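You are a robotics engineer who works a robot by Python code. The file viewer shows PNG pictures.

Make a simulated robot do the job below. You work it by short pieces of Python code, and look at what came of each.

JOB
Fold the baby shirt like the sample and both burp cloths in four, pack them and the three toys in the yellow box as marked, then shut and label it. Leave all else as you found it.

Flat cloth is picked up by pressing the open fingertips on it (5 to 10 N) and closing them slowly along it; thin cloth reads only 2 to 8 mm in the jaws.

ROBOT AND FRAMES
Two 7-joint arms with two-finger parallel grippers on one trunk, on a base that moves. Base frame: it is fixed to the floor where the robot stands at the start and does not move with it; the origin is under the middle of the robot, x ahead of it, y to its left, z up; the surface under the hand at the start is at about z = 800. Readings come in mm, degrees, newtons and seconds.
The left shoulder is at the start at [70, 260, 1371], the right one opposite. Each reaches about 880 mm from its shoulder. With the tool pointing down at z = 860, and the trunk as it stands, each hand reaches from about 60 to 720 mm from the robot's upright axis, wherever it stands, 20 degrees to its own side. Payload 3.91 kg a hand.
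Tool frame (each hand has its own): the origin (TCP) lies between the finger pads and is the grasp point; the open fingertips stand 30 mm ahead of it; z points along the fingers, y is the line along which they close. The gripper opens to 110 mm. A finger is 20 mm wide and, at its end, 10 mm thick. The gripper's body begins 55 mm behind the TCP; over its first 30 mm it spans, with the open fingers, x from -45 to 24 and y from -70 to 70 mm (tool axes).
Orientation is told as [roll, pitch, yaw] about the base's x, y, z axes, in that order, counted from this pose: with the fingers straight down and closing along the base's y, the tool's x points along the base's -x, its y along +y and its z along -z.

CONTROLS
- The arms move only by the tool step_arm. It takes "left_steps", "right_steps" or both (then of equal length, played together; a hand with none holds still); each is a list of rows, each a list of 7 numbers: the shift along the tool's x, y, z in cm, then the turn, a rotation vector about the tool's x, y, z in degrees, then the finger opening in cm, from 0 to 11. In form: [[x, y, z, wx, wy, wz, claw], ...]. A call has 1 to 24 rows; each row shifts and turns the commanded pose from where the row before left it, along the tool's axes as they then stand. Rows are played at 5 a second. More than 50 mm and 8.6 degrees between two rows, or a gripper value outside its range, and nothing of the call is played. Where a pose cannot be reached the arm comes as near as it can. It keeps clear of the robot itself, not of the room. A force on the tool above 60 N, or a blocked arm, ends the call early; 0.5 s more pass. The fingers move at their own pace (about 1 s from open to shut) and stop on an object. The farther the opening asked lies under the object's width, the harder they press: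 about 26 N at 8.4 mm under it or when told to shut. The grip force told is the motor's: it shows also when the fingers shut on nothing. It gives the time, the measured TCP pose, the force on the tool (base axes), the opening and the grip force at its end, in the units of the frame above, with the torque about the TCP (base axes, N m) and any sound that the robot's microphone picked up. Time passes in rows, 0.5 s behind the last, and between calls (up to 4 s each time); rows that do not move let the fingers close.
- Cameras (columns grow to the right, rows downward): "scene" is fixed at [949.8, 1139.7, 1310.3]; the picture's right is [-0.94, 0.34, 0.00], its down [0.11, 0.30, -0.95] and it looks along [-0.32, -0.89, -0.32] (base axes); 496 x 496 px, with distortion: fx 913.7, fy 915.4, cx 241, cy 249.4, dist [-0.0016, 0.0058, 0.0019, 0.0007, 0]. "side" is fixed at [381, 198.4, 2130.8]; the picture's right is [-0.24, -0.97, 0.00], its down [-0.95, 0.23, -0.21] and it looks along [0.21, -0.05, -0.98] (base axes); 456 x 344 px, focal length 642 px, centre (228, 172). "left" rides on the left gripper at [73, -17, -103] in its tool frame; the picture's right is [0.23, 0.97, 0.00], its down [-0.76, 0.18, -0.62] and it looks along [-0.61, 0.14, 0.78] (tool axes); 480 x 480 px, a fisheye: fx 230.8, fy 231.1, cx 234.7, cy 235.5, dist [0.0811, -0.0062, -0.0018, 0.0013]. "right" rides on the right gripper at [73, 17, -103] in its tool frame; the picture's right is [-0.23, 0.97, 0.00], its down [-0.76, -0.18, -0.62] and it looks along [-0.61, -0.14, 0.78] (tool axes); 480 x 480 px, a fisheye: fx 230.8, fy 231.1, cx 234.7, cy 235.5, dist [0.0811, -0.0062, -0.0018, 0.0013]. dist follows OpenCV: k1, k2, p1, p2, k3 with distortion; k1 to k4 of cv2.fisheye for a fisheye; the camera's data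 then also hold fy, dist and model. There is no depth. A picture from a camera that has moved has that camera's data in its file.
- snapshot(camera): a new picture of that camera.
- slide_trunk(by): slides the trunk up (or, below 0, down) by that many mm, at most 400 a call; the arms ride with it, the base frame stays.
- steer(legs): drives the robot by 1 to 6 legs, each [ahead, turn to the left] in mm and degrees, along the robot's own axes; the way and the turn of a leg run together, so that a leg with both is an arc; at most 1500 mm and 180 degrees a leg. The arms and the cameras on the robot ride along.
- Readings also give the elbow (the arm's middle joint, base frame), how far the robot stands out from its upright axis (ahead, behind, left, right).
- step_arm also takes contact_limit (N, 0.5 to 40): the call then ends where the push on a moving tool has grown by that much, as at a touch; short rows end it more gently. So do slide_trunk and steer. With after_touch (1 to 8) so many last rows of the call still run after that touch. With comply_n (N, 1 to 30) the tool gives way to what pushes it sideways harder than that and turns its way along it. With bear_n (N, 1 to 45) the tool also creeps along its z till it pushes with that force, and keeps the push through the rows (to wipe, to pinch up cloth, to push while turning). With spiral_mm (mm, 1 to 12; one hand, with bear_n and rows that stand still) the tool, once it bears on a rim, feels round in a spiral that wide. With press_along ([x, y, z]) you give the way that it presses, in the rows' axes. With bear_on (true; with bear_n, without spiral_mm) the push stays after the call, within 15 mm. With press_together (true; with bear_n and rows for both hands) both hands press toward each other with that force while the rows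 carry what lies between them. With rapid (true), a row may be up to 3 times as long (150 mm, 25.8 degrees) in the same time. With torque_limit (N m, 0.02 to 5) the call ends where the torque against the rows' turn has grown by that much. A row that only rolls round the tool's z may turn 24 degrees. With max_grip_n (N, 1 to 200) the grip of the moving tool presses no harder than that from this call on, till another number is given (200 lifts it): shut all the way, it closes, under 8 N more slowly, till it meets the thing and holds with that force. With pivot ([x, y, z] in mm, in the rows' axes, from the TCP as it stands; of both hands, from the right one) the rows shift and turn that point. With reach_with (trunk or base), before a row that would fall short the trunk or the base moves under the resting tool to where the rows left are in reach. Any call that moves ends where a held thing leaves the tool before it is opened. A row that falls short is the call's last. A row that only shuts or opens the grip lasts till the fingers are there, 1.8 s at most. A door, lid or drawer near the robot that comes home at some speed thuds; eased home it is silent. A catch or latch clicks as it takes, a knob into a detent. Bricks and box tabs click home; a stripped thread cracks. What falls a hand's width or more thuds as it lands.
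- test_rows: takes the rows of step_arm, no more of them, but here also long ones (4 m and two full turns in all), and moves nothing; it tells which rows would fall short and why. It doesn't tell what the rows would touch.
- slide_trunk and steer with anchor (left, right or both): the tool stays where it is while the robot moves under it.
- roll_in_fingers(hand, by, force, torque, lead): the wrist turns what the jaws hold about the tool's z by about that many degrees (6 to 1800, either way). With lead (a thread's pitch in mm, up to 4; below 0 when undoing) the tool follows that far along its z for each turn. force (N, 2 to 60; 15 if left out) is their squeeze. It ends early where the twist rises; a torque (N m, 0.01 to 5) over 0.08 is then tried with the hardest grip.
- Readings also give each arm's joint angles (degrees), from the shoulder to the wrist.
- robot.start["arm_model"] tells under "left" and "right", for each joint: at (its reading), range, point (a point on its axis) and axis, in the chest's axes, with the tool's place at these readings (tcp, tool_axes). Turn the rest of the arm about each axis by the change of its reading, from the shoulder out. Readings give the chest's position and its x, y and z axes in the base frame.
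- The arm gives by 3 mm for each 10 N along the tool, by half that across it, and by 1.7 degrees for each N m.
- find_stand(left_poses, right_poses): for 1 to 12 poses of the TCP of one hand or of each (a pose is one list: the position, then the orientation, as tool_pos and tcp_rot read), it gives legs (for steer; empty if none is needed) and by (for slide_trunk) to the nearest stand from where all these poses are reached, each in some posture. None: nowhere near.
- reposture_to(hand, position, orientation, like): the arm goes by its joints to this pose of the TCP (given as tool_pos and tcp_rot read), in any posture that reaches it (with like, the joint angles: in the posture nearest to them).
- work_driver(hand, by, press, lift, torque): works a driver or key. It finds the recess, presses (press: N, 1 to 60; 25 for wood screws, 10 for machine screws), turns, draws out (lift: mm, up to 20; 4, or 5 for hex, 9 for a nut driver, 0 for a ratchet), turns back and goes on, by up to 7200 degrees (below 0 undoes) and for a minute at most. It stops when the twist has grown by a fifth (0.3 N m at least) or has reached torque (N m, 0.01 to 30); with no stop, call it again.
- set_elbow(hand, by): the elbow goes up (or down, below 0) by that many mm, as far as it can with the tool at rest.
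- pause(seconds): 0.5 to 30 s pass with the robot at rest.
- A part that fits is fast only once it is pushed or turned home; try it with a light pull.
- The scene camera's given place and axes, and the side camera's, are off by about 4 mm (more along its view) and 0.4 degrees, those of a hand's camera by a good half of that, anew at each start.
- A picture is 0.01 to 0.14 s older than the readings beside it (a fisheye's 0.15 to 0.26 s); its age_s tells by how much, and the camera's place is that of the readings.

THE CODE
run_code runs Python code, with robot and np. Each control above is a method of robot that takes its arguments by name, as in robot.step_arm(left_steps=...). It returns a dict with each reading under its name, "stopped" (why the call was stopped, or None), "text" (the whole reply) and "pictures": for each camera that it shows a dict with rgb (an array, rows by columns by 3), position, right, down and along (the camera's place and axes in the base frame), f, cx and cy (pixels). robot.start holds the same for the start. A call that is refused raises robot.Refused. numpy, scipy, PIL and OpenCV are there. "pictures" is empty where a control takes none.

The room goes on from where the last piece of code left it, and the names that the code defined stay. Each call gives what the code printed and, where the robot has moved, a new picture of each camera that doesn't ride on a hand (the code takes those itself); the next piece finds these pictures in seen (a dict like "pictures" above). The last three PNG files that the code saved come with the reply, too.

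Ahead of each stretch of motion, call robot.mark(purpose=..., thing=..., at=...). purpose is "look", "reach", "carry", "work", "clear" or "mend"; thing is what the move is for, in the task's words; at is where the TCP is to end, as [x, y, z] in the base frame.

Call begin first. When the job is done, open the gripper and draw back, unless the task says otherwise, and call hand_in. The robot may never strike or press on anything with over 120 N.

Request:
begin()

```text
The code runs in /workdir/runs/start0.
time: 0.0
left_tool_pos: [505.1, 381.1, 959.8]
left_tcp_rot: [-0.1, 0.0, -0.1]
left_force: [0.0, 0.0, 0.0]
left_torque: [0.0, 0.0, 0.0]
left_finger_gap: 110.0
left_grip_force: 0.1
left_joint angles: [78.2, 48.2, -101.2, 91.2, -70.1, -8.2, 132.2]
left_elbow: [338.0, 522.0, 1309.0]
right_tool_pos: [446.8, -97.2, 911.3]
right_tcp_rot: [0.0, 0.0, 0.0]
right_force: [0.0, 0.0, 0.0]
right_torque: [0.0, 0.0, 0.0]
right_finger_gap: 110.0
right_grip_force: 0.1
right_joint angles: [11.7, -4.9, -23.1, 100.4, 0.6, -113.0, 23.1]
right_elbow: [174.0, -216.0, 1009.0]
trunk travel left (down, up): [-881.0, 59.0]
robot x, y, heading: [-0.5, 2.0, 0.1]
stands out: [570.0, 280.0, 600.0, 320.0]
chest position: [0.2, 0.2, 1371.2]
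chest axes: [[1.0, 0.0, -0.0002], [0.0, 1.0, -0.0002], [0.0002, 0.0002, 1.0]]
at 0 s; pictures: scene, side
```

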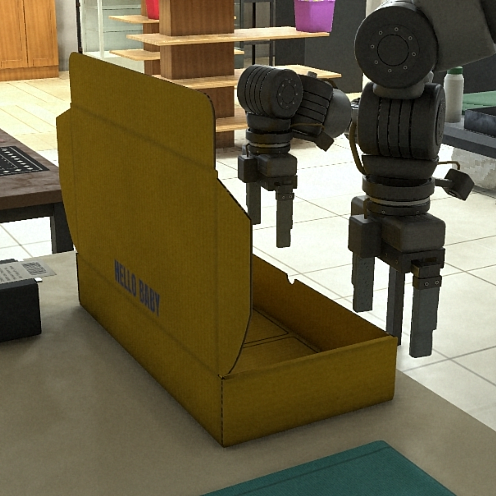

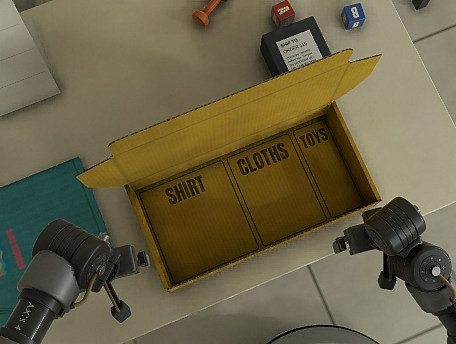

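```python
import numpy as np, cv2
from PIL import Image
print(robot.start.keys())
print(robot.start['arm_model'])
P={}
for c in ['scene','side','left','right']:
    r=robot.snapshot(camera=c)
    print(r.keys())
    p=r['pictures'][c]; P[c]=p
    print(c,{k:v for k,v in p.items() if k!='rgb'})
def save(p,name,s=2):
    im=p['rgb'] if isinstance(p,dict) else p
    Image.fromarray(im).resize((int(im.shape[1]*s),int(im.shape[0]*s)),Image.LANCZOS).save(name)
save(P['side'],'side.png',3);save(P['left'],'left.png');save(P['right'],'right.png')
```

```text
dict_keys(['stopped', 'text', 'time', 'left_tool_pos', 'left_tcp_rot', 'left_force', 'left_torque', 'left_finger_gap', 'left_grip_force', 'left_joint angles', 'left_elbow', 'right_tool_pos', 'right_tcp_rot', 'right_force', 'right_torque', 'right_finger_gap', 'right_grip_force', 'right_joint angles', 'right_elbow', 'trunk travel left (down, up)', 'robot x, y, heading', 'stands out', 'chest position', 'chest axes', 'pictures', 'arm_model'])
{'left': {'at': [78.2, 48.21, -101.18, 91.17, -70.07, -8.18, 132.19], 'range': [[-66.0, 170.0], [-23.0, 147.0], [-147.0, 147.0], [2.0, 144.0], [-84.0, 84.0], [-115.0, 115.0], [-172.0, 172.0]], 'point': [[69.8, 187.5, 0.1], [69.8, 259.9, 0.1], [143.8, 344.5, -15.3], [337.6, 521.8, -61.9], [512.1, 389.2, -144.4], [504.7, 381.0, -221.1], [504.7, 380.9, -276.1]], 'axis': [[0.0, -1.0, -0.0002], [0.2043, -0.0002, 0.9789], [-0.6524, -0.7456, 0.136], [-0.3419, 0.1294, -0.9308], [-0.666, -0.7321, 0.1429], [-0.7398, 0.6728, -0.001], [-0.0003, 0.0011, 1.0]], 'slides': [False, False, False, False, False, False, False], 'tcp': [504.8, 380.8, -411.1], 'tool_axes': [[-1.0, 0.0018, -0.0003], [0.0018, 1.0, -0.0011], [0.0003, -0.0011, -1.0]]}, 'right': {'at': [11.7, -4.85, -23.12, 100.36, 0.55, -113.01, 23.1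], 'range': [[-66.0, 170.0], [-23.0, 147.0], [-147.0, 147.0], [2.0, 144.0], [-84.0, 84.0], [-115.0, 115.0], [-172.0, 172.0]], 'point': [[69.8, -188.0, 0.0], [69.8, -260.4, 0.0], [92.7, -250.8, -110.7], [174.0, -216.2, -362.3], [380.8, -125.6, -300.1], [446.5, -97.7, -269.8], [446.5, -97.6, -324.8]], 'axis': [[0.0, -1.0, -0.0002], [-0.9792, 0.0, -0.203], [0.2023, 0.0848, -0.9756], [0.4003, -0.9164, 0.0033], [0.3596, 0.1537, -0.9203], [0.3921, -0.9199, -0.0004], [0.0001, 0.0005, -1.0]], 'slides': [False, False, False, False, False, False, False], 'tcp': [446.5, -97.6, -459.8], 'tool_axes': [[-1.0, 0.0002, -0.0001], [0.0002, 1.0, 0.0005], [0.0001, 0.0005, -1.0]]}}
dict_keys(['stopped', 'text', 'taken', 'pictures'])
scene {'position': array([ 949.8, 1139.7, 1310.3]), 'right': array([-0.9412,  0.3379,  0.    ]), 'down': array([ 0.1076,  0.2998, -0.9479]), 'along': array([-0.3203, -0.8922, -0.3185]), 'f': 913.7, 'cx': 241.0, 'cy': 249.4, 'fy': 915.4, 'dist': array([-0.0016,  0.0058,  0.0019,  0.0007,  0.    ]), 'model': 'radial', 'age_s': 0.104}
dict_keys(['stopped', 'text', 'taken', 'pictures'])
side {'position': array([ 381. ,  198.4, 2130.8]), 'right': array([-0.2387, -0.9711,  0.    ]), 'down': array([-0.9491,  0.2333, -0.2117]), 'along': array([ 0.2056, -0.0505, -0.9773]), 'f': 641.9, 'cx': 228.0, 'cy': 172.0, 'age_s': 0.101}
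dict_keys(['stopped', 'text', 'taken', 'pictures'])
left {'position': array([ 431.6,  363.8, 1062.6]), 'right': array([-2.242e-01,  9.745e-01, -9.000e-04]), 'down': array([0.7616, 0.1758, 0.6237]), 'along': array([ 0.608 ,  0.1391, -0.7816]), 'f': 230.8, 'cx': 234.7, 'cy': 235.5, 'fy': 231.1, 'dist': array([ 0.0811, -0.0062, -0.0018,  0.0013]), 'model': 'fisheye', 'age_s': 0.166}
dict_keys(['stopped', 'text', 'taken', 'pictures'])
right {'position': array([ 373.9,  -80.4, 1013.9]), 'right': array([2.288e-01, 9.735e-01, 9.000e-04]), 'down': array([ 0.7609, -0.1794,  0.6235]), 'along': array([ 0.6071, -0.1419, -0.7818]), 'f': 230.8, 'cx': 234.7, 'cy': 235.5, 'fy': 231.1, 'dist': array([ 0.0811, -0.0062, -0.0018,  0.0013]), 'model': 'fisheye', 'age_s': 0.243}
at 0 s; pictures: side.png, left.png, right.png
```

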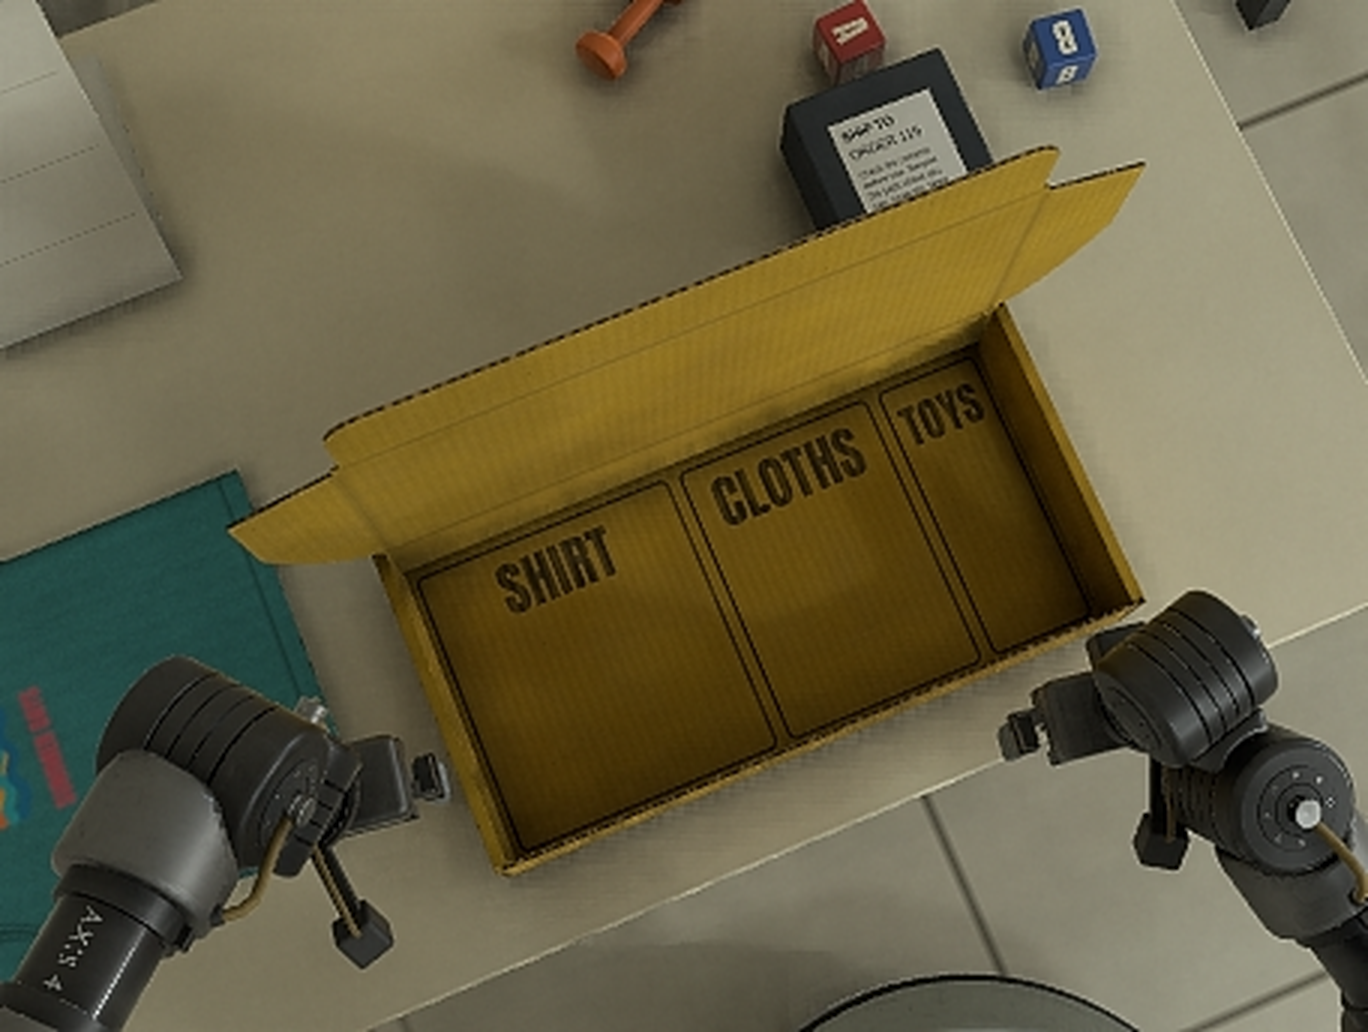

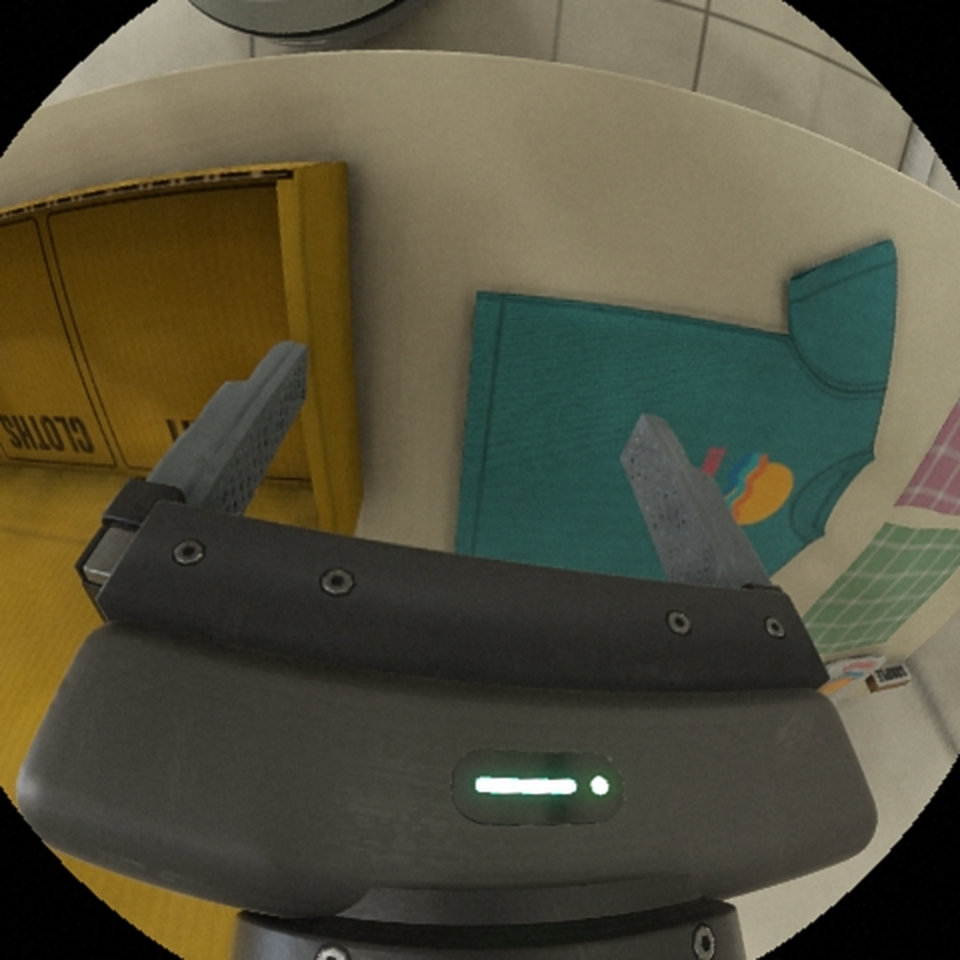

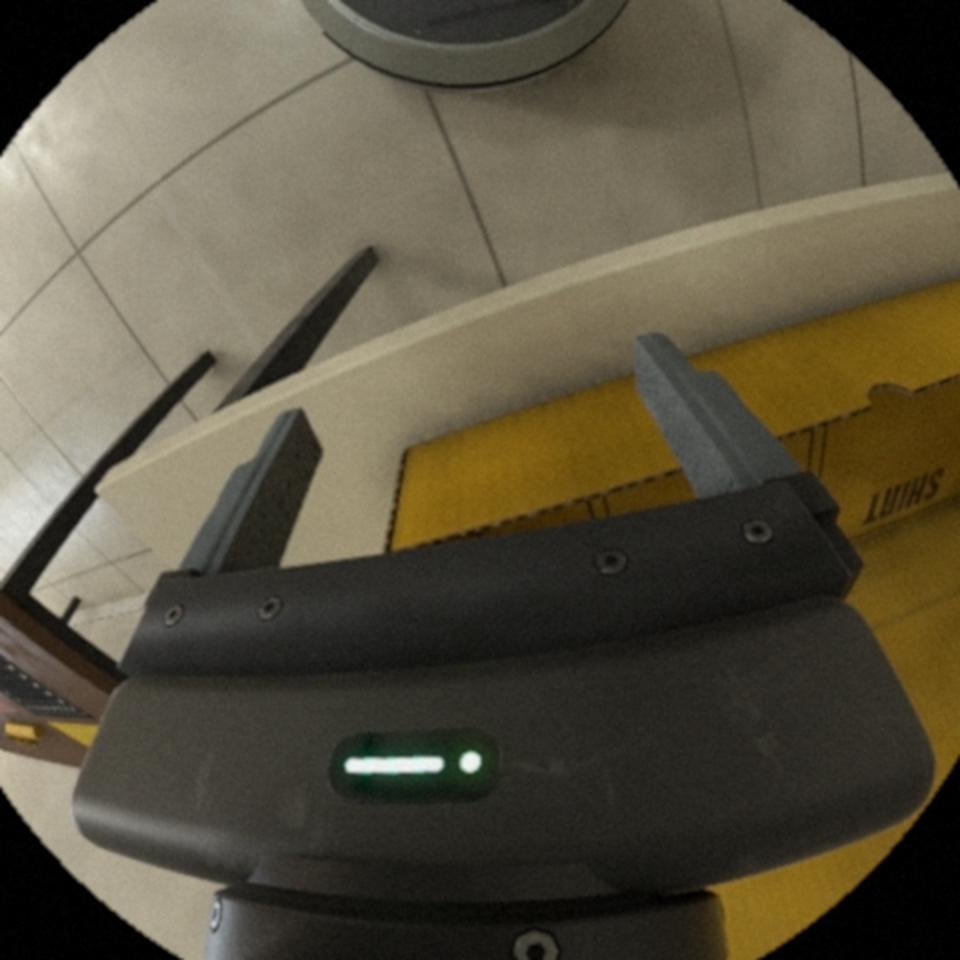

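```python
from scipy.spatial.transform import Rotation as Rot
from PIL import ImageDraw
def proj(p,X):
    X=np.asarray(X,float); d=X-p['position']
    x=d@p['right'];y=d@p['down'];z=d@p['along']
    f=p['f'];fy=p.get('fy',f);m=p.get('model')
    if m=='fisheye':
        r=np.hypot(x,y);th=np.arctan2(r,z);k=p['dist']
        td=th*(1+k[0]*th**2+k[1]*th**4+k[2]*th**6+k[3]*th**8)
        s=td/np.maximum(r,1e-9);u=x*s;v=y*s
        bad=th>1.45
    else:
        u=x/z;v=y/z;bad=z<=0
        if m=='radial':
            k=p['dist'];r2=u*u+v*v;a=1+k[0]*r2+k[1]*r2**2+k[4]*r2**3
            u,v=u*a+2*k[2]*u*v+k[3]*(r2+2*u*u),v*a+k[2]*(r2+2*v*v)+2*k[3]*u*v
    U=np.where(bad,-999,p['cx']+f*u);V=np.where(bad,-999,p['cy']+fy*v)
    return np.stack([U,V],-1)
def ray(p,u,v):
    f=p['f'];fy=p.get('fy',f);m=p.get('model')
    a=(u-p['cx'])/f;b=(v-p['cy'])/fy
    if m=='fisheye':
        td=np.hypot(a,b);th=td;k=p['dist']
        for _ in range(30): th=td/(1+k[0]*th**2+k[1]*th**4+k[2]*th**6+k[3]*th**8)
        d=np.array([a/td*np.sin(th),b/td*np.sin(th),np.cos(th)])
    else:
        if m=='radial':
            q=cv2.undistortPoints(np.array([[[u,v]]],float),np.array([[f,0,p['cx']],[0,fy,p['cy']],[0,0,1]]),p['dist'])[0,0];a,b=q
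        d=np.array([a,b,1.])
    w=d[0]*p['right']+d[1]*p['down']+d[2]*p['along']
    return w/np.linalg.norm(w)
def onz(p,u,v,z=800):
    d=ray(p,u,v);return p['position']+d*(z-p['position'][2])/d[2]
def tri(*obs):
    A=np.zeros((3,3));b=np.zeros(3)
    for p,u,v in obs:
        d=ray(p,u,v);M=np.eye(3)-np.outer(d,d);A+=M;b+=M@p['position']
    X=np.linalg.solve(A,b)
    return X.round(1),[round(float(np.linalg.norm(np.cross(X-p['position'],ray(p,u,v)))),1) for p,u,v in obs]
def ortho(p,x0,x1,y0,y1,z=800,s=1.5,name=None,grid=50):
    # picture: up = +x, left = +y
    xs=x1-np.arange(int((x1-x0)*s))/s; ys=y1-np.arange(int((y1-y0)*s))/s
    XX,YY=np.meshgrid(xs,ys,indexing='ij')
    uv=proj(p,np.stack([XX,YY,np.full_like(XX,z)],-1)).astype(np.float32)
    im=cv2.remap(p['rgb'],uv[...,0],uv[...,1],cv2.INTER_CUBIC)
    if name:
        I=Image.fromarray(im).convert('RGBA');O=Image.new('RGBA',I.size,(0,0,0,0));D=ImageDraw.Draw(O)
        if grid:
            for x in range(int(np.ceil(x0/grid))*grid,int(x1)+1,grid):
                D.line([(0,(x1-x)*s),(I.size[0],(x1-x)*s)],fill=(255,255,255,70));D.text((2,(x1-x)*s+1),str(x),fill=(255,255,0,255))
            for y in range(int(np.ceil(y0/grid))*grid,int(y1)+1,grid):
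                D.line([((y1-y)*s,0),((y1-y)*s,I.size[1])],fill=(255,255,255,70));D.text(((y1-y)*s+2,2),str(y),fill=(0,255,255,255))
        Image.alpha_composite(I,O).convert('RGB').save(name)
    return im
ortho(P['side'],250,1150,-450,750,800,1.1,'o_side.png')
ortho(P['left'],100,1300,200,1700,800,0.9,'o_left.png')
save(P['scene'],'scene.png',2.4)
```

```text
at 0 s; pictures: o_side.png, o_left.png, scene.png
```

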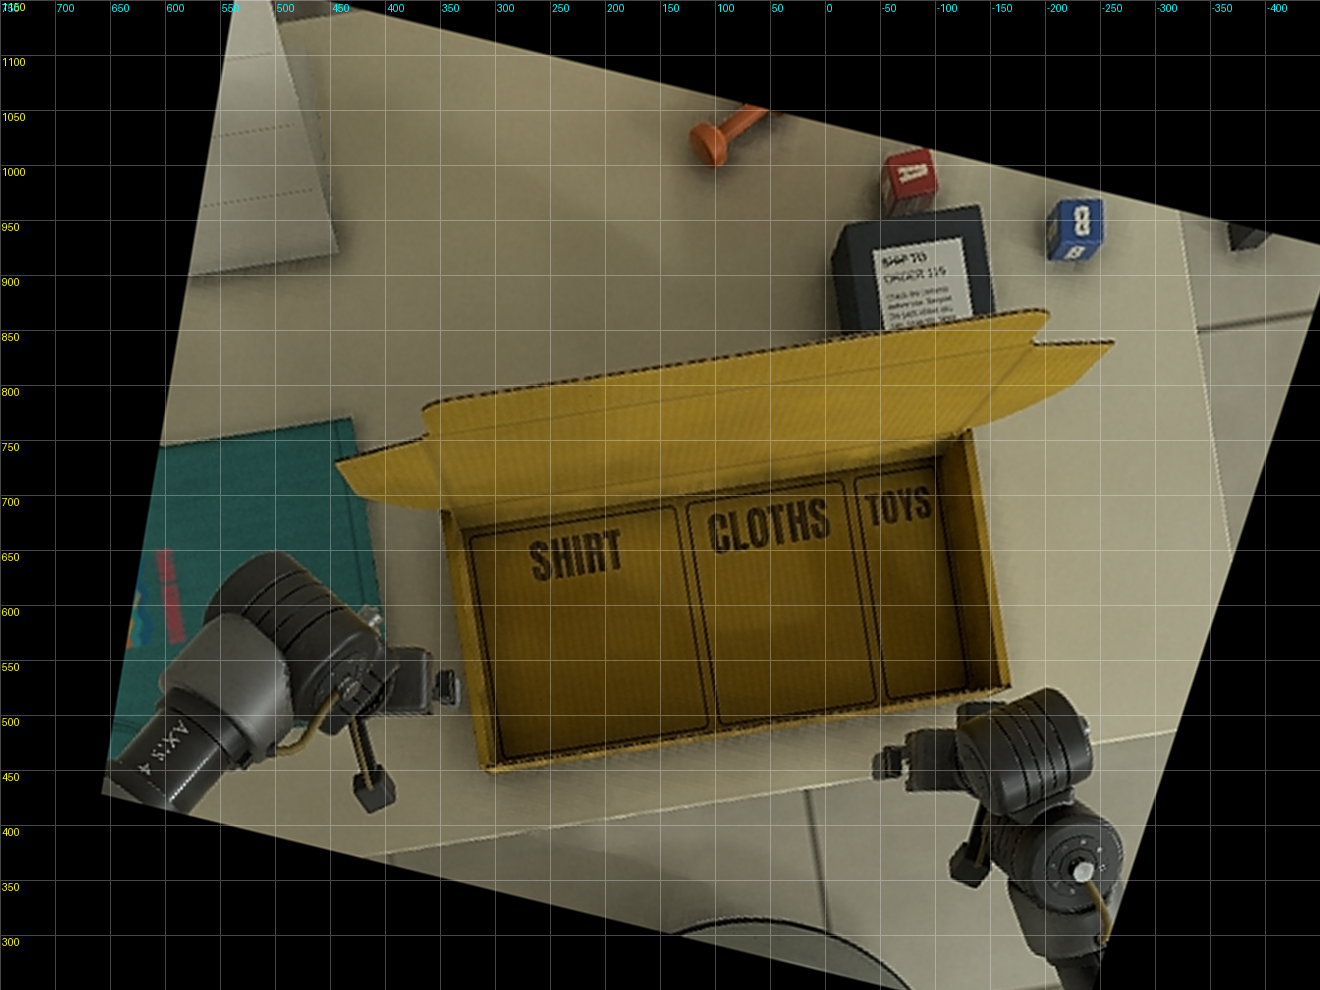

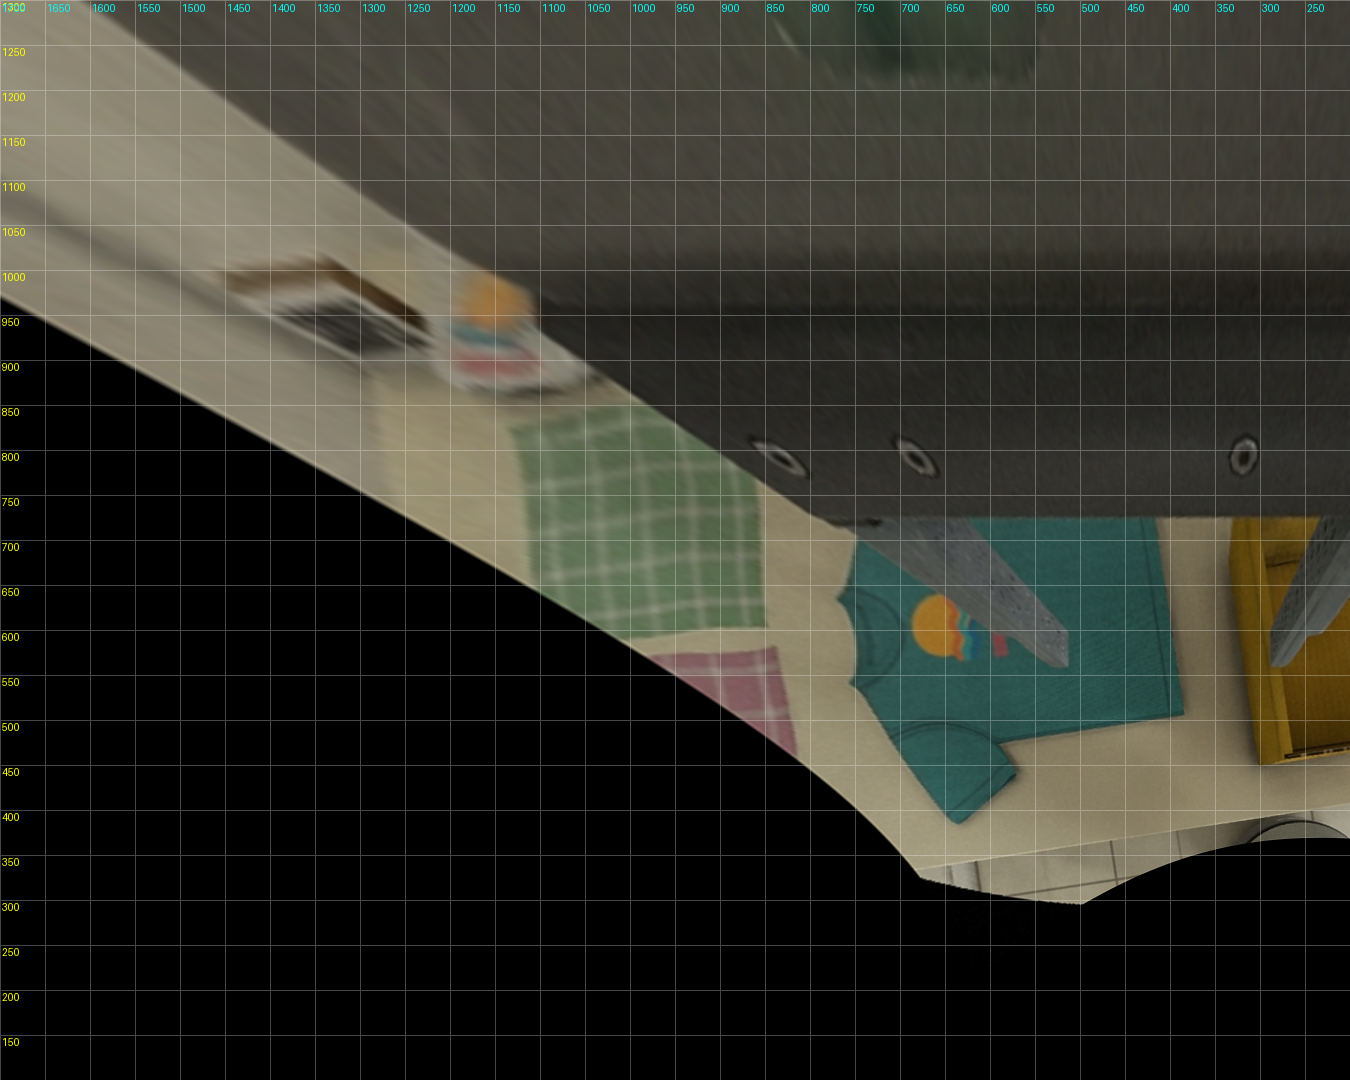

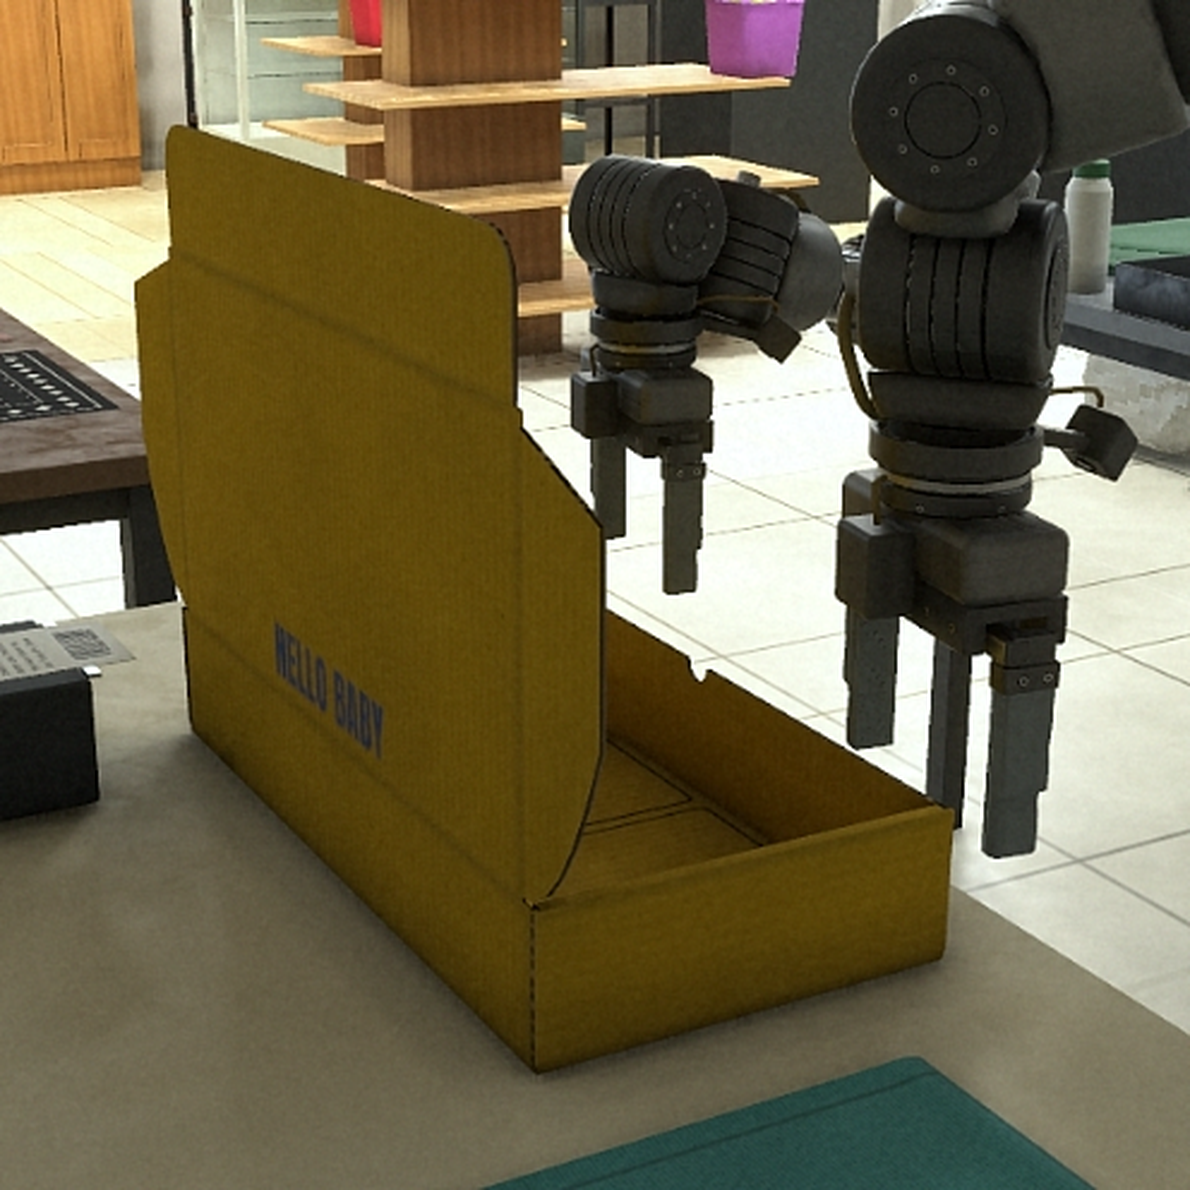

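```python
ortho(P['left'],-600,1400,-1000,2600,0,0.35,'f_left.png',grid=200)
ortho(P['right'],-600,2000,-2200,1200,0,0.35,'f_right.png',grid=200)
im=P['left']['rgb'][230:370,390:480]
save(im,'crop.png',8)
AM=robot.start['arm_model']
for h in AM:
    pts=np.array(AM[h]['point']);print(h,np.linalg.norm(np.diff(pts,axis=0),axis=1),np.linalg.norm(pts[3]-pts[1]),np.linalg.norm(pts[5]-pts[3]))
print(robot.start['text'])
```

```text
left [ 72.4        113.44743276 266.76823274 234.1778384   77.49122531
  55.00009091] 379.6741365961079 270.35474843249926
right [ 72.4        113.45069414 266.66347706 234.18676308  77.54347168
  55.00009091] 379.56892654694485 311.21495786674524
time: 0.0
left_tool_pos: [505.1, 381.1, 959.8]
left_tcp_rot: [-0.1, 0.0, -0.1]
left_force: [0.0, 0.0, 0.0]
left_torque: [0.0, 0.0, 0.0]
left_finger_gap: 110.0
left_grip_force: 0.1
left_joint angles: [78.2, 48.2, -101.2, 91.2, -70.1, -8.2, 132.2]
left_elbow: [338.0, 522.0, 1309.0]
right_tool_pos: [446.8, -97.2, 911.3]
right_tcp_rot: [0.0, 0.0, 0.0]
right_force: [0.0, 0.0, 0.0]
right_torque: [0.0, 0.0, 0.0]
right_finger_gap: 110.0
right_grip_force: 0.1
right_joint angles: [11.7, -4.9, -23.1, 100.4, 0.6, -113.0, 23.1]
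right_elbow: [174.0, -216.0, 1009.0]
trunk travel left (down, up): [-881.0, 59.0]
robot x, y, heading: [-0.5, 2.0, 0.1]
stands out: [570.0, 280.0, 600.0, 320.0]
chest position: [0.2, 0.2, 1371.2]
chest axes: [[1.0, 0.0, -0.0002], [0.0, 1.0, -0.0002], [0.0002, 0.0002, 1.0]]
at 0 s; pictures: f_left.png, f_right.png, crop.png
```

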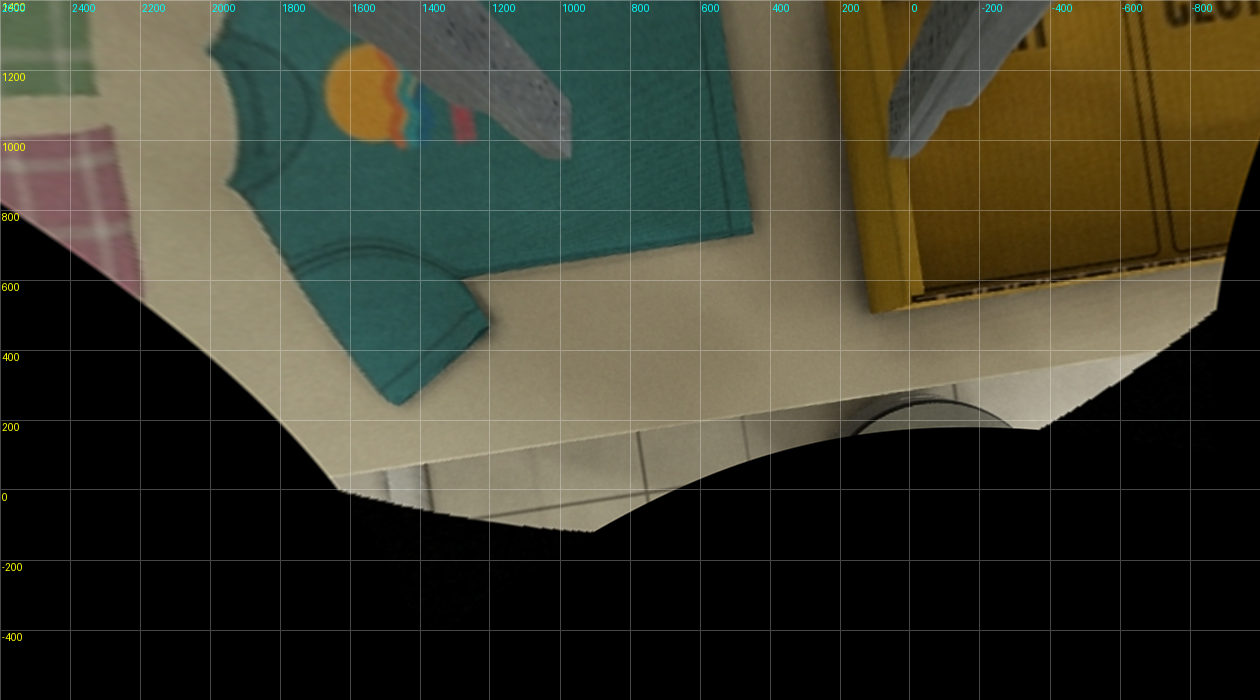

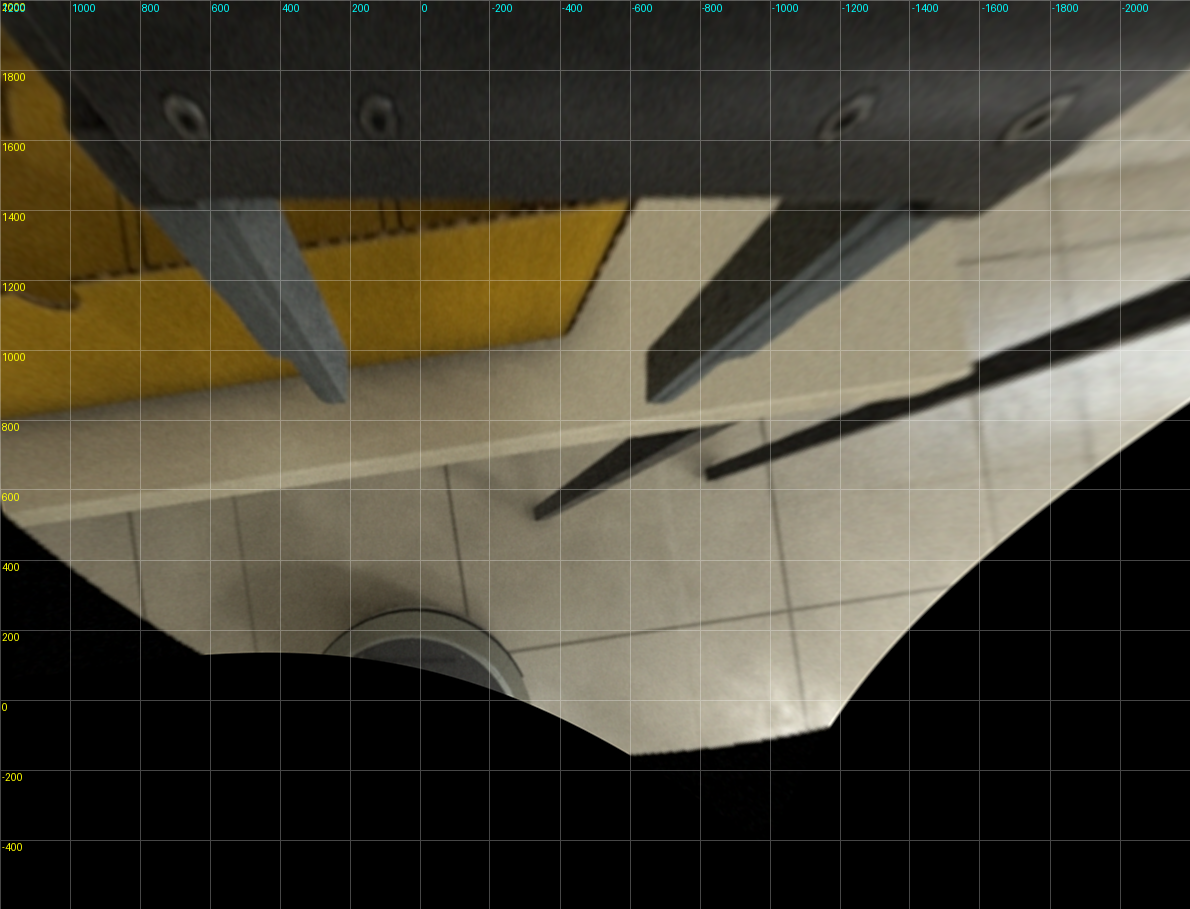

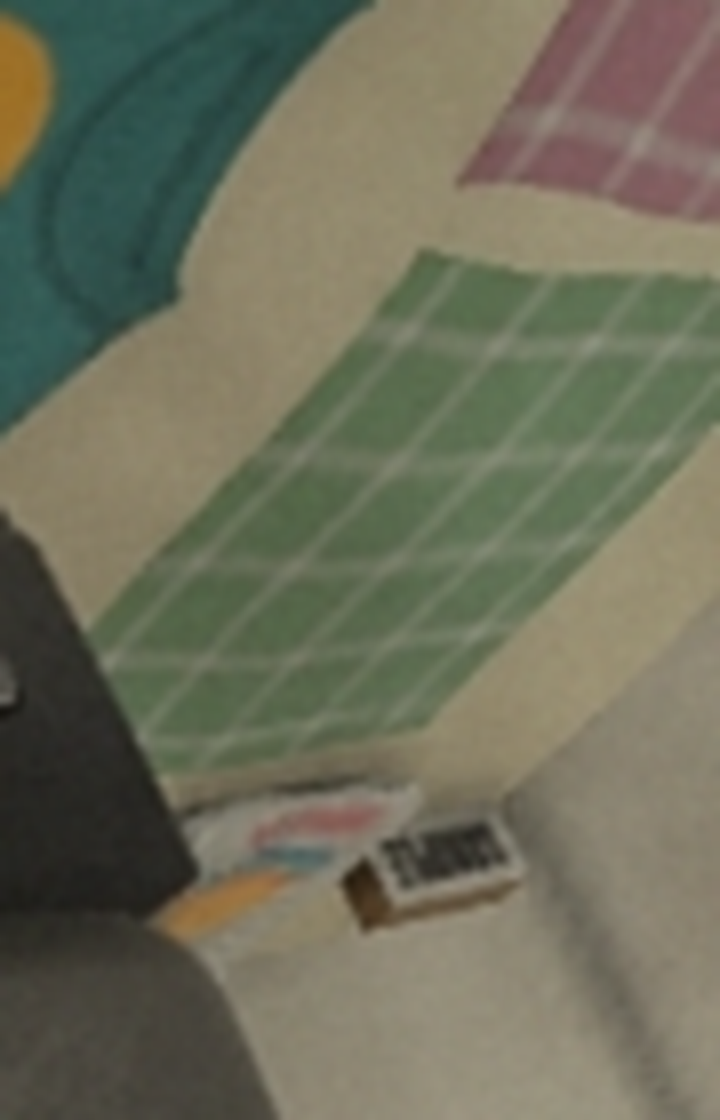

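```python
from scipy.optimize import least_squares
R0=np.diag([-1.,1,-1])
def Rm(r,p,y): return Rot.from_euler('xyz',[r,p,y],degrees=True).as_matrix()@R0
def rpy(R): return Rot.from_matrix(R@R0).as_euler('xyz',degrees=True)
def Rz(a): return Rot.from_euler('z',a,degrees=True).as_matrix()
ST=dict(robot.start)
def upd(r,show=True):
    for k,v in r.items():
        if k not in('pictures',): ST[k]=v
    if show:
        print('t',r.get('time'),'stopped:',r.get('stopped'),'base',ST['robot x, y, heading'],'chest',ST['chest position'])
        for h in('left','right'):
            print(' ',h,ST[h+'_tool_pos'],ST[h+'_tcp_rot'],'F',ST[h+'_force'],'gap',ST[h+'_finger_gap'],ST[h+'_grip_force'],'q',np.round(ST[h+'_joint angles']).astype(int).tolist(),'el',ST[h+'_elbow'])
        known=('time','left_','right_','trunk travel','robot x','stands out','chest ')
        for l in r['text'].split('\n'):
            if not l.startswith(known): print('  >',l)
    return r
def pose(h): return np.array(ST[h+'_tool_pos'],float),Rm(*ST[h+'_tcp_rot'])
def fk(h,q):
    m=AM[h];R=np.eye(3);t=np.zeros(3);pts=[]
    for i in range(7):
        a=np.array(m['axis'][i]);p=np.array(m['point'][i]);pts.append(R@p+t)
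        Ri=Rot.from_rotvec(a/np.linalg.norm(a)*np.radians(q[i]-m['at'][i])).as_matrix()
        t=t+R@(p-Ri@p);R=R@Ri
    return R@np.array(m['tcp'])+t,R@np.array(m['tool_axes']).T,np.array(pts)
def ik(h,p,R,q0,w=0.02,margin=3):
    rg=np.array(AM[h]['range']);q0=np.clip(q0,rg[:,0]+margin+.01,rg[:,1]-margin-.01)
    def f(q):
        a,B,_=fk(h,q);return np.r_[a-p,Rot.from_matrix(B@R.T).as_rotvec()*300,w*(q-q0)]
    s=least_squares(f,q0,bounds=(rg[:,0]+margin,rg[:,1]-margin))
    return s.x,np.linalg.norm(s.fun[:6])
def rows_from(p,R,poses):
    rows=[]
    for (p2,R2,g) in poses:
        d=R.T@(np.asarray(p2)-p)/10;w=Rot.from_matrix(R.T@R2).as_rotvec(degrees=True)
        rows.append([float(x) for x in np.r_[d,w,g/10]]);p,R=np.asarray(p2,float),R2
    return rows
def test(**kw):
    a={}
    for h,poses in kw.items(): a[h+'_steps']=rows_from(*pose(h),poses)
    r=robot.test_rows(**a);print(r['text']);return r
pL,RL=pose('left')
for yaw in(30,60,90,-90):
  for pos in[(430,420,1150),(400,350,1150)]:
    R=Rm(0,-25,yaw);q,e=ik('left',np.array(pos)-[0,0,1371],R,np.array(ST['left_joint angles']))
    print(yaw,pos,q.round(),round(e,1),(fk('left',q)[2][3]+[0,0,1371]).round())
    test(left=[(pos,R,110)])
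```

```text
30 (430, 420, 1150) [ 103.   74. -101.  130.  -81.  -18.  169.] 54.8 [ 204.  614. 1396.]
left hand would fall short: row 1 (row 1: joint 5, 7 at its end (1 is at the shoulder); short by 67.0 mm and 13.0 degrees; another posture of the arm reaches the last pose; with reach_with the robot looks for a place from which the rows are in reach)
30 (400, 350, 1150) [ 132.   69. -144.  138.  -58.  -24.  169.] 102.9 [ 201.  606. 1454.]
left hand would fall short: row 1 (row 1: joint 5, 7 at its end (1 is at the shoulder); short by 107.0 mm and 19.0 degrees; the last pose is in reach with the trunk moved by 50.0 mm; with reach_with the robot looks for a place from which the rows are in reach)
60 (430, 420, 1150) [ 81.  77. -79. 115. -81. -18. 169.] 153.8 [ 183.  622. 1360.]
left hand would fall short: row 1 (row 1: joint 5, 7 at its end (1 is at the shoulder); short by 119.0 mm and 37.0 degrees; another posture of the arm reaches the last pose; with reach_with the robot looks for a place from which the rows are in reach)
60 (400, 350, 1150) [ 25.  75. -22. 128. -81. -28. 169.] 201.3 [ 141.  623. 1286.]
left hand would fall short: row 1 (row 1: joint 5, 7 at its end (1 is at the shoulder); short by 140.0 mm and 41.0 degrees; another posture of the arm reaches the last pose; with reach_with the robot looks for a place from which the rows are in reach)
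90 (430, 420, 1150) [   6.   26.    6.  127.    0. -112.   82.] 146.0 [ 135.  426. 1036.]
left hand would fall short: row 1 (row 1: joint 5, 7 at its end (1 is at the shoulder); short by 141.0 mm and 63.0 degrees; another posture of the arm reaches the last pose; with reach_with the robot looks for a place from which the rows are in reach)
90 (400, 350, 1150) [  18.  -20.   53.  141.  -67. -112.   84.] 157.2 [ 201.  154. 1031.]
left hand would fall short: row 1 (row 1: joint 5, 7 at its end (1 is at the shoulder); short by 157.0 mm and 66.0 degrees; another posture of the arm reaches the last pose; with reach_with the robot looks for a place from which the rows are in reach)
-90 (430, 420, 1150) [ 96.  74. -92. 109. -78.  23.  38.] 0.0 [ 203.  615. 1384.]
every row is in reach
-90 (400, 350, 1150) [ 94.  73. -90. 124. -72.  18.  56.] 0.0 [ 212.  612. 1382.]
every row is in reach
at 0 s; pictures: scene, side
```

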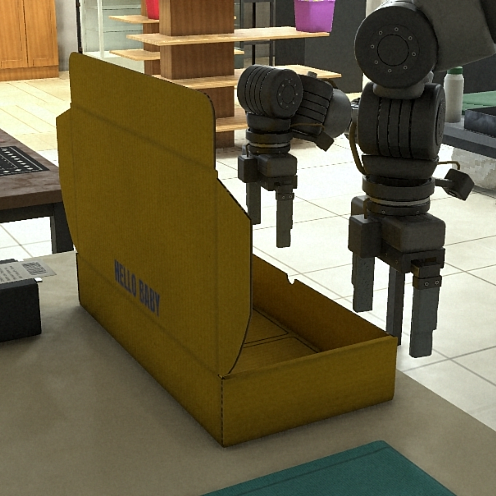

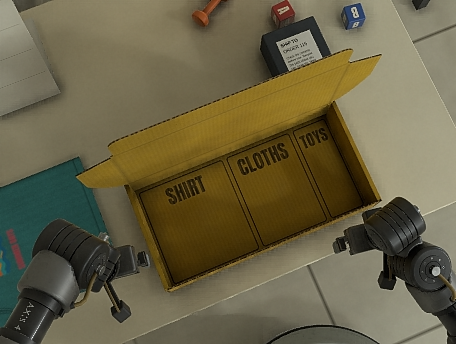

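```python
rng=np.random.default_rng(0)
def sols(h,pos,R,cz=1371,n=14):
    rg=np.array(AM[h]['range']);out=[]
    for i in range(n):
        q0=rg[:,0]+(rg[:,1]-rg[:,0])*rng.uniform(.15,.85,7)
        q,e=ik(h,np.array(pos)-[0,0,cz],R,q0,w=0.002)
        if e<1:
            mg=np.min(np.minimum(q-rg[:,0],rg[:,1]-q))
            out.append((mg,q,fk(h,q)[2][3]+[0,0,cz]))
    out.sort(key=lambda t:-t[0]);return out
for pos,yaw in [((450,160,835),0),((450,160,835),-90),((450,160,835),90),((650,160,835),-90),((550,160,1100),-90),((700,160,835),-90),((300,160,835),-90)]:
    s=sols('left',pos,Rm(0,0,yaw))
    print(pos,yaw)
    for mg,q,el in s[:5]: print('   ',round(mg),q.round(),el.round())
```

```text
(450, 160, 835) 0
    14 [  10.    1.  -25.   91.   27. -101.   -2.] [ 160.  253. 1002.]
    12 [  71.   18. -119.   88.  -55.  -17.  160.] [ 414.  348. 1237.]
    10 [  17.    4.  -41.   85.   71. -105.  -31.] [ 203.  267. 1015.]
    3 [ 48.  21. -75.  82. -81. -38. 142.] [ 345.  369. 1134.]
    3 [ 48.  21. -75.  82. -81. -38. 142.] [ 345.  369. 1134.]
(450, 160, 835) -90
    15 [   8.   -2.  -15.   92.    2. -100.  -77.] [ 150.  240. 1001.]
    14 [  77.   13. -133.   89.  -44.  -12.   76.] [ 430.  322. 1270.]
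    14 [ 58.  22. -94.  85. -70. -28.  59.] [ 377.  371. 1177.]
    3 [ 48.  21. -75.  82. -81. -38.  52.] [ 345.  369. 1134.]
    3 [ 48.  21. -75.  82. -81. -38.  52.] [ 345.  369. 1134.]
(450, 160, 835) 90
    24 [  73.   16. -123.   88.  -51.  -15. -108.] [ 420.  341. 1248.]
    24 [  67.   20. -110.   87.  -60.  -20. -114.] [ 402.  360. 1216.]
    15 [   8.   -2.  -14.   92.   -3. -100.  107.] [ 150.  237. 1001.]
    15 [   8.   -3.  -12.   92.   -7. -100.  109.] [ 149.  234. 1001.]
    15 [   8.   -1.  -17.   92.    7. -100.  100.] [ 152.  243. 1001.]
(650, 160, 835) -90
    16 [ 47.  -7.  -7.  28.  -3. -75. -77.] [ 364.  213. 1136.]
    16 [ 47.  -7.  -7.  28.  -3. -75. -78.] [ 364.  212. 1136.]
    13 [ 54.  -4. -16.  15. -27. -66. -52.] [ 391.  227. 1171.]
    12 [ 54.  -4. -17.  14. -27. -65. -52.] [ 393.  226. 1175.]
    12 [ 54.  -4. -17.  14. -27. -65. -52.] [ 393.  226. 1175.]
(550, 160, 1100) -90
    3 [  96.   20. -101.   91.  -81.    5.   70.] [ 434.  362. 1401.]
    3 [  96.   20. -101.   91.  -81.    5.   70.] [ 434.  362. 1401.]
    3 [  96.   20. -101.   91.  -81.    5.   70.] [ 434.  362. 1401.]
    3 [  96.   20. -101.   91.  -81.    5.   70.] [ 434.  362. 1401.]
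    3 [  96.   20. -101.   91.  -81.    5.   70.] [ 434.  362. 1401.]
(700, 160, 835) -90
(300, 160, 835) -90
    18 [  60.   22. -115.  112.  -66.  -39.   88.] [ 377.  374. 1180.]
    12 [  -4.   16.  -46.  114.   42. -103.  -83.] [  68.  343. 1001.]
    12 [  -3.   16.  -47.  113.   44. -103.  -84.] [  72.  345. 1001.]
    12 [ -14.  -11.    3.  113.  -50. -103.  -47.] [  12.  188. 1003.]
    11 [   1.   19.  -55.  113.   55. -104.  -89.] [  94.  356. 1005.]
at 0 s; pictures: none, as the robot has not moved
```

```python
from scipy.spatial.transform import Slerp
from scipy.interpolate import PchipInterpolator
def tiltR(yaw,tilt=0,tdir=0):
    # fingers lean by tilt toward the azimuth tdir (base frame)
    ax=np.array([np.sin(np.radians(tdir)),-np.cos(np.radians(tdir)),0])
    return Rot.from_rotvec(ax*np.radians(tilt)).as_matrix()@Rm(0,0,yaw)
def dense(start,wps,n=400):
    # smooth curve through way points (p,R,g); returns dense samples over the index
    W=[start]+list(wps);t=np.arange(len(W));s=np.linspace(0,len(W)-1,n)
    Pp=np.array([w[0] for w in W],float)
    pp=PchipInterpolator(t,Pp)(s) if len(W)>2 else Pp[0]+s[:,None]*(Pp[1]-Pp[0])
    RR=Slerp(t,Rot.from_matrix([w[1] for w in W]))(s)
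    gg=np.interp(s,t,[w[2] for w in W])
    return pp,RR,gg
GRIP={'left':110.,'right':110.}
def plan(step=40,rstep=7.5,ease=True,starts=None,**kw):
    D={h:dense((starts or {}).get(h) or (*pose(h),GRIP[h]),w) for h,w in kw.items()}
    c=0
    for h,(pp,RR,gg) in D.items():
        c=np.maximum(c,np.maximum(np.linalg.norm(np.diff(pp,axis=0),axis=1)/step,np.degrees((RR[:-1].inv()*RR[1:]).magnitude())/rstep))
    c=np.r_[0,np.cumsum(c+1e-6)];n=max(1,int(np.ceil(c[-1]-1e-3)))
    w=np.ones(n)
    if ease and n>=3: w=np.r_[.5,np.ones(n-1),.5]
    tt=np.cumsum(w)/w.sum()*c[-1];ii=np.interp(tt,c,np.arange(len(c)))
    out={}
    for h,(pp,RR,gg) in D.items():
        k=np.arange(len(c));sl=Slerp(k,RR)
        out[h]=[(np.array([np.interp(i,k,pp[:,j]) for j in range(3)]),sl(min(i,k[-1])).as_matrix(),float(np.interp(i,k,gg))) for i in ii]
    return out
def play(pl,**opt):
    n=len(next(iter(pl.values())));R={h:rows_from(*pose(h),pl[h]) for h in pl}
    k=int(np.ceil(n/24));cuts=np.linspace(0,n,k+1).round().astype(int)
    for a,b in zip(cuts[:-1],cuts[1:]):
        r=robot.step_arm(**{h+'_steps':R[h][a:b] for h in pl},**opt)
        for h in pl: GRIP[h]=pl[h][b-1][2]
        upd(r,show=(b==n or r['stopped'] is not None))
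        if r['stopped']: break
    return r
def tst(pl):
    n=len(next(iter(pl.values())));k=int(np.ceil(n/24))
    print('rows',n,end=' ');return test(**{h:(pl[h][::-1][::k][::-1]) for h in pl})
def snap(c,name=None,s=2):
    p=robot.snapshot(camera=c)['pictures'][c]
    if name: save(p,name,s)
    return p
for pos,t in[((440,-120,965),8),((450,-120,980),12),((450,-120,1000),15)]:
    pl=plan(right=[(pos,tiltR(90,t,0),110)]);tst(pl)
```

```text
rows 14 right hand would fall short: row 2, 3, 4, 5, 6, 7, 8, 9, 10, 11, 12, 13, 14 (row 2: the arm would meet the robot's body; short by 4.0 mm and 7.0 degrees; another posture of the arm reaches the last pose; with reach_with the robot looks for a place from which the rows are in reach)
rows 14 right hand would fall short: row 2, 3, 4, 5, 6, 7, 8, 9, 10, 11, 12, 13, 14 (row 2: the arm would meet the robot's body; short by 6.0 mm and 7.0 degrees; another posture of the arm reaches the last pose; with reach_with the robot looks for a place from which the rows are in reach)
rows 14 right hand would fall short: row 2, 3, 4, 5, 6, 7, 8, 9, 10, 11, 12, 13, 14 (row 2: the arm would meet the robot's body; short by 7.0 mm and 7.0 degrees; another posture of the arm reaches the last pose; with reach_with the robot looks for a place from which the rows are in reach)
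at 0 s; pictures: scene, side
```

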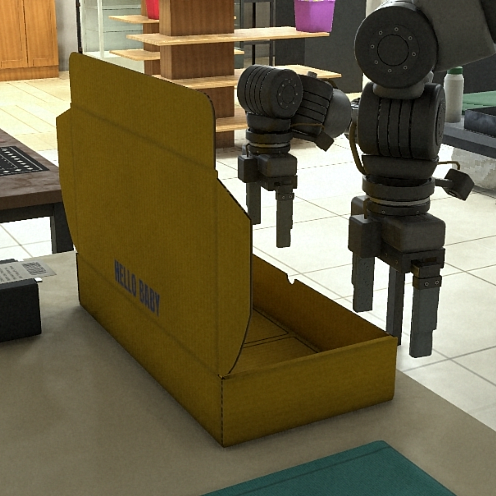

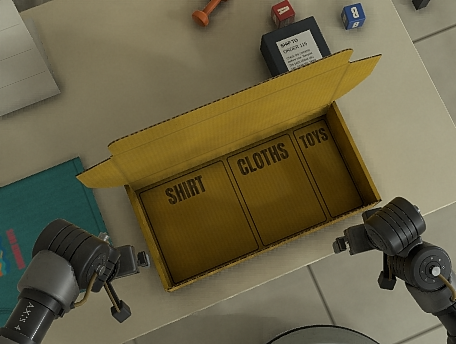

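```python
for pos,yaw,t in[((450,-260,965),90,8),((450,-260,965),0,10),((450,-100,965),0,20),((480,-200,980),90,25),((450,-260,965),-90,15),((500,-200,980),90,35),((447,-97,911),30,0),((447,-97,911),-30,0)]:
    print(pos,yaw,t,end=' ');pl=plan(right=[(pos,tiltR(yaw,t,0),110)]);tst(pl)
```

```text
(450, -260, 965) 90 8 rows 14 right hand would fall short: row 2, 3, 4, 5, 6, 7, 8, 9, 10, 11, 12, 13, 14 (row 2: the arm would meet the robot's body; short by 13.0 mm and 7.0 degrees; another posture of the arm reaches the last pose; with reach_with the robot looks for a place from which the rows are in reach)
(450, -260, 965) 0 10 rows 6 right hand would fall short: row 2, 3, 4, 5, 6 (row 2: the arm would meet the robot's body; short by 31.0 mm and 2.0 degrees; another posture of the arm reaches the last pose; with reach_with the robot looks for a place from which the rows are in reach)
(450, -100, 965) 0 20 rows 4 every row is in reach
(480, -200, 980) 90 25 rows 14 right hand would fall short: row 2, 3, 4, 5, 6, 7, 8, 9, 10, 11, 12, 13, 14 (row 2: the arm would meet the robot's body; short by 9.0 mm and 7.0 degrees; another posture of the arm reaches the last pose; with reach_with the robot looks for a place from which the rows are in reach)
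(450, -260, 965) -90 15 rows 14 every row is in reach
(500, -200, 980) 90 35 rows 14 right hand would fall short: row 2, 3, 4, 5, 6, 7, 8, 9, 10, 11, 12, 13, 14 (row 2: the arm would meet the robot's body; short by 9.0 mm and 6.0 degrees; another posture of the arm reaches the last pose; with reach_with the robot looks for a place from which the rows are in reach)
(447, -97, 911) 30 0 rows 5 right hand would fall short: row 2, 3, 4, 5 (row 2: the arm would meet the robot's body; short by 0.0 mm and 8.0 degrees; another posture of the arm reaches the last pose; with reach_with the robot looks for a place from which the rows are in reach)
(447, -97, 911) -30 0 rows 5 every row is in reach
at 0 s; pictures: scene, side
```

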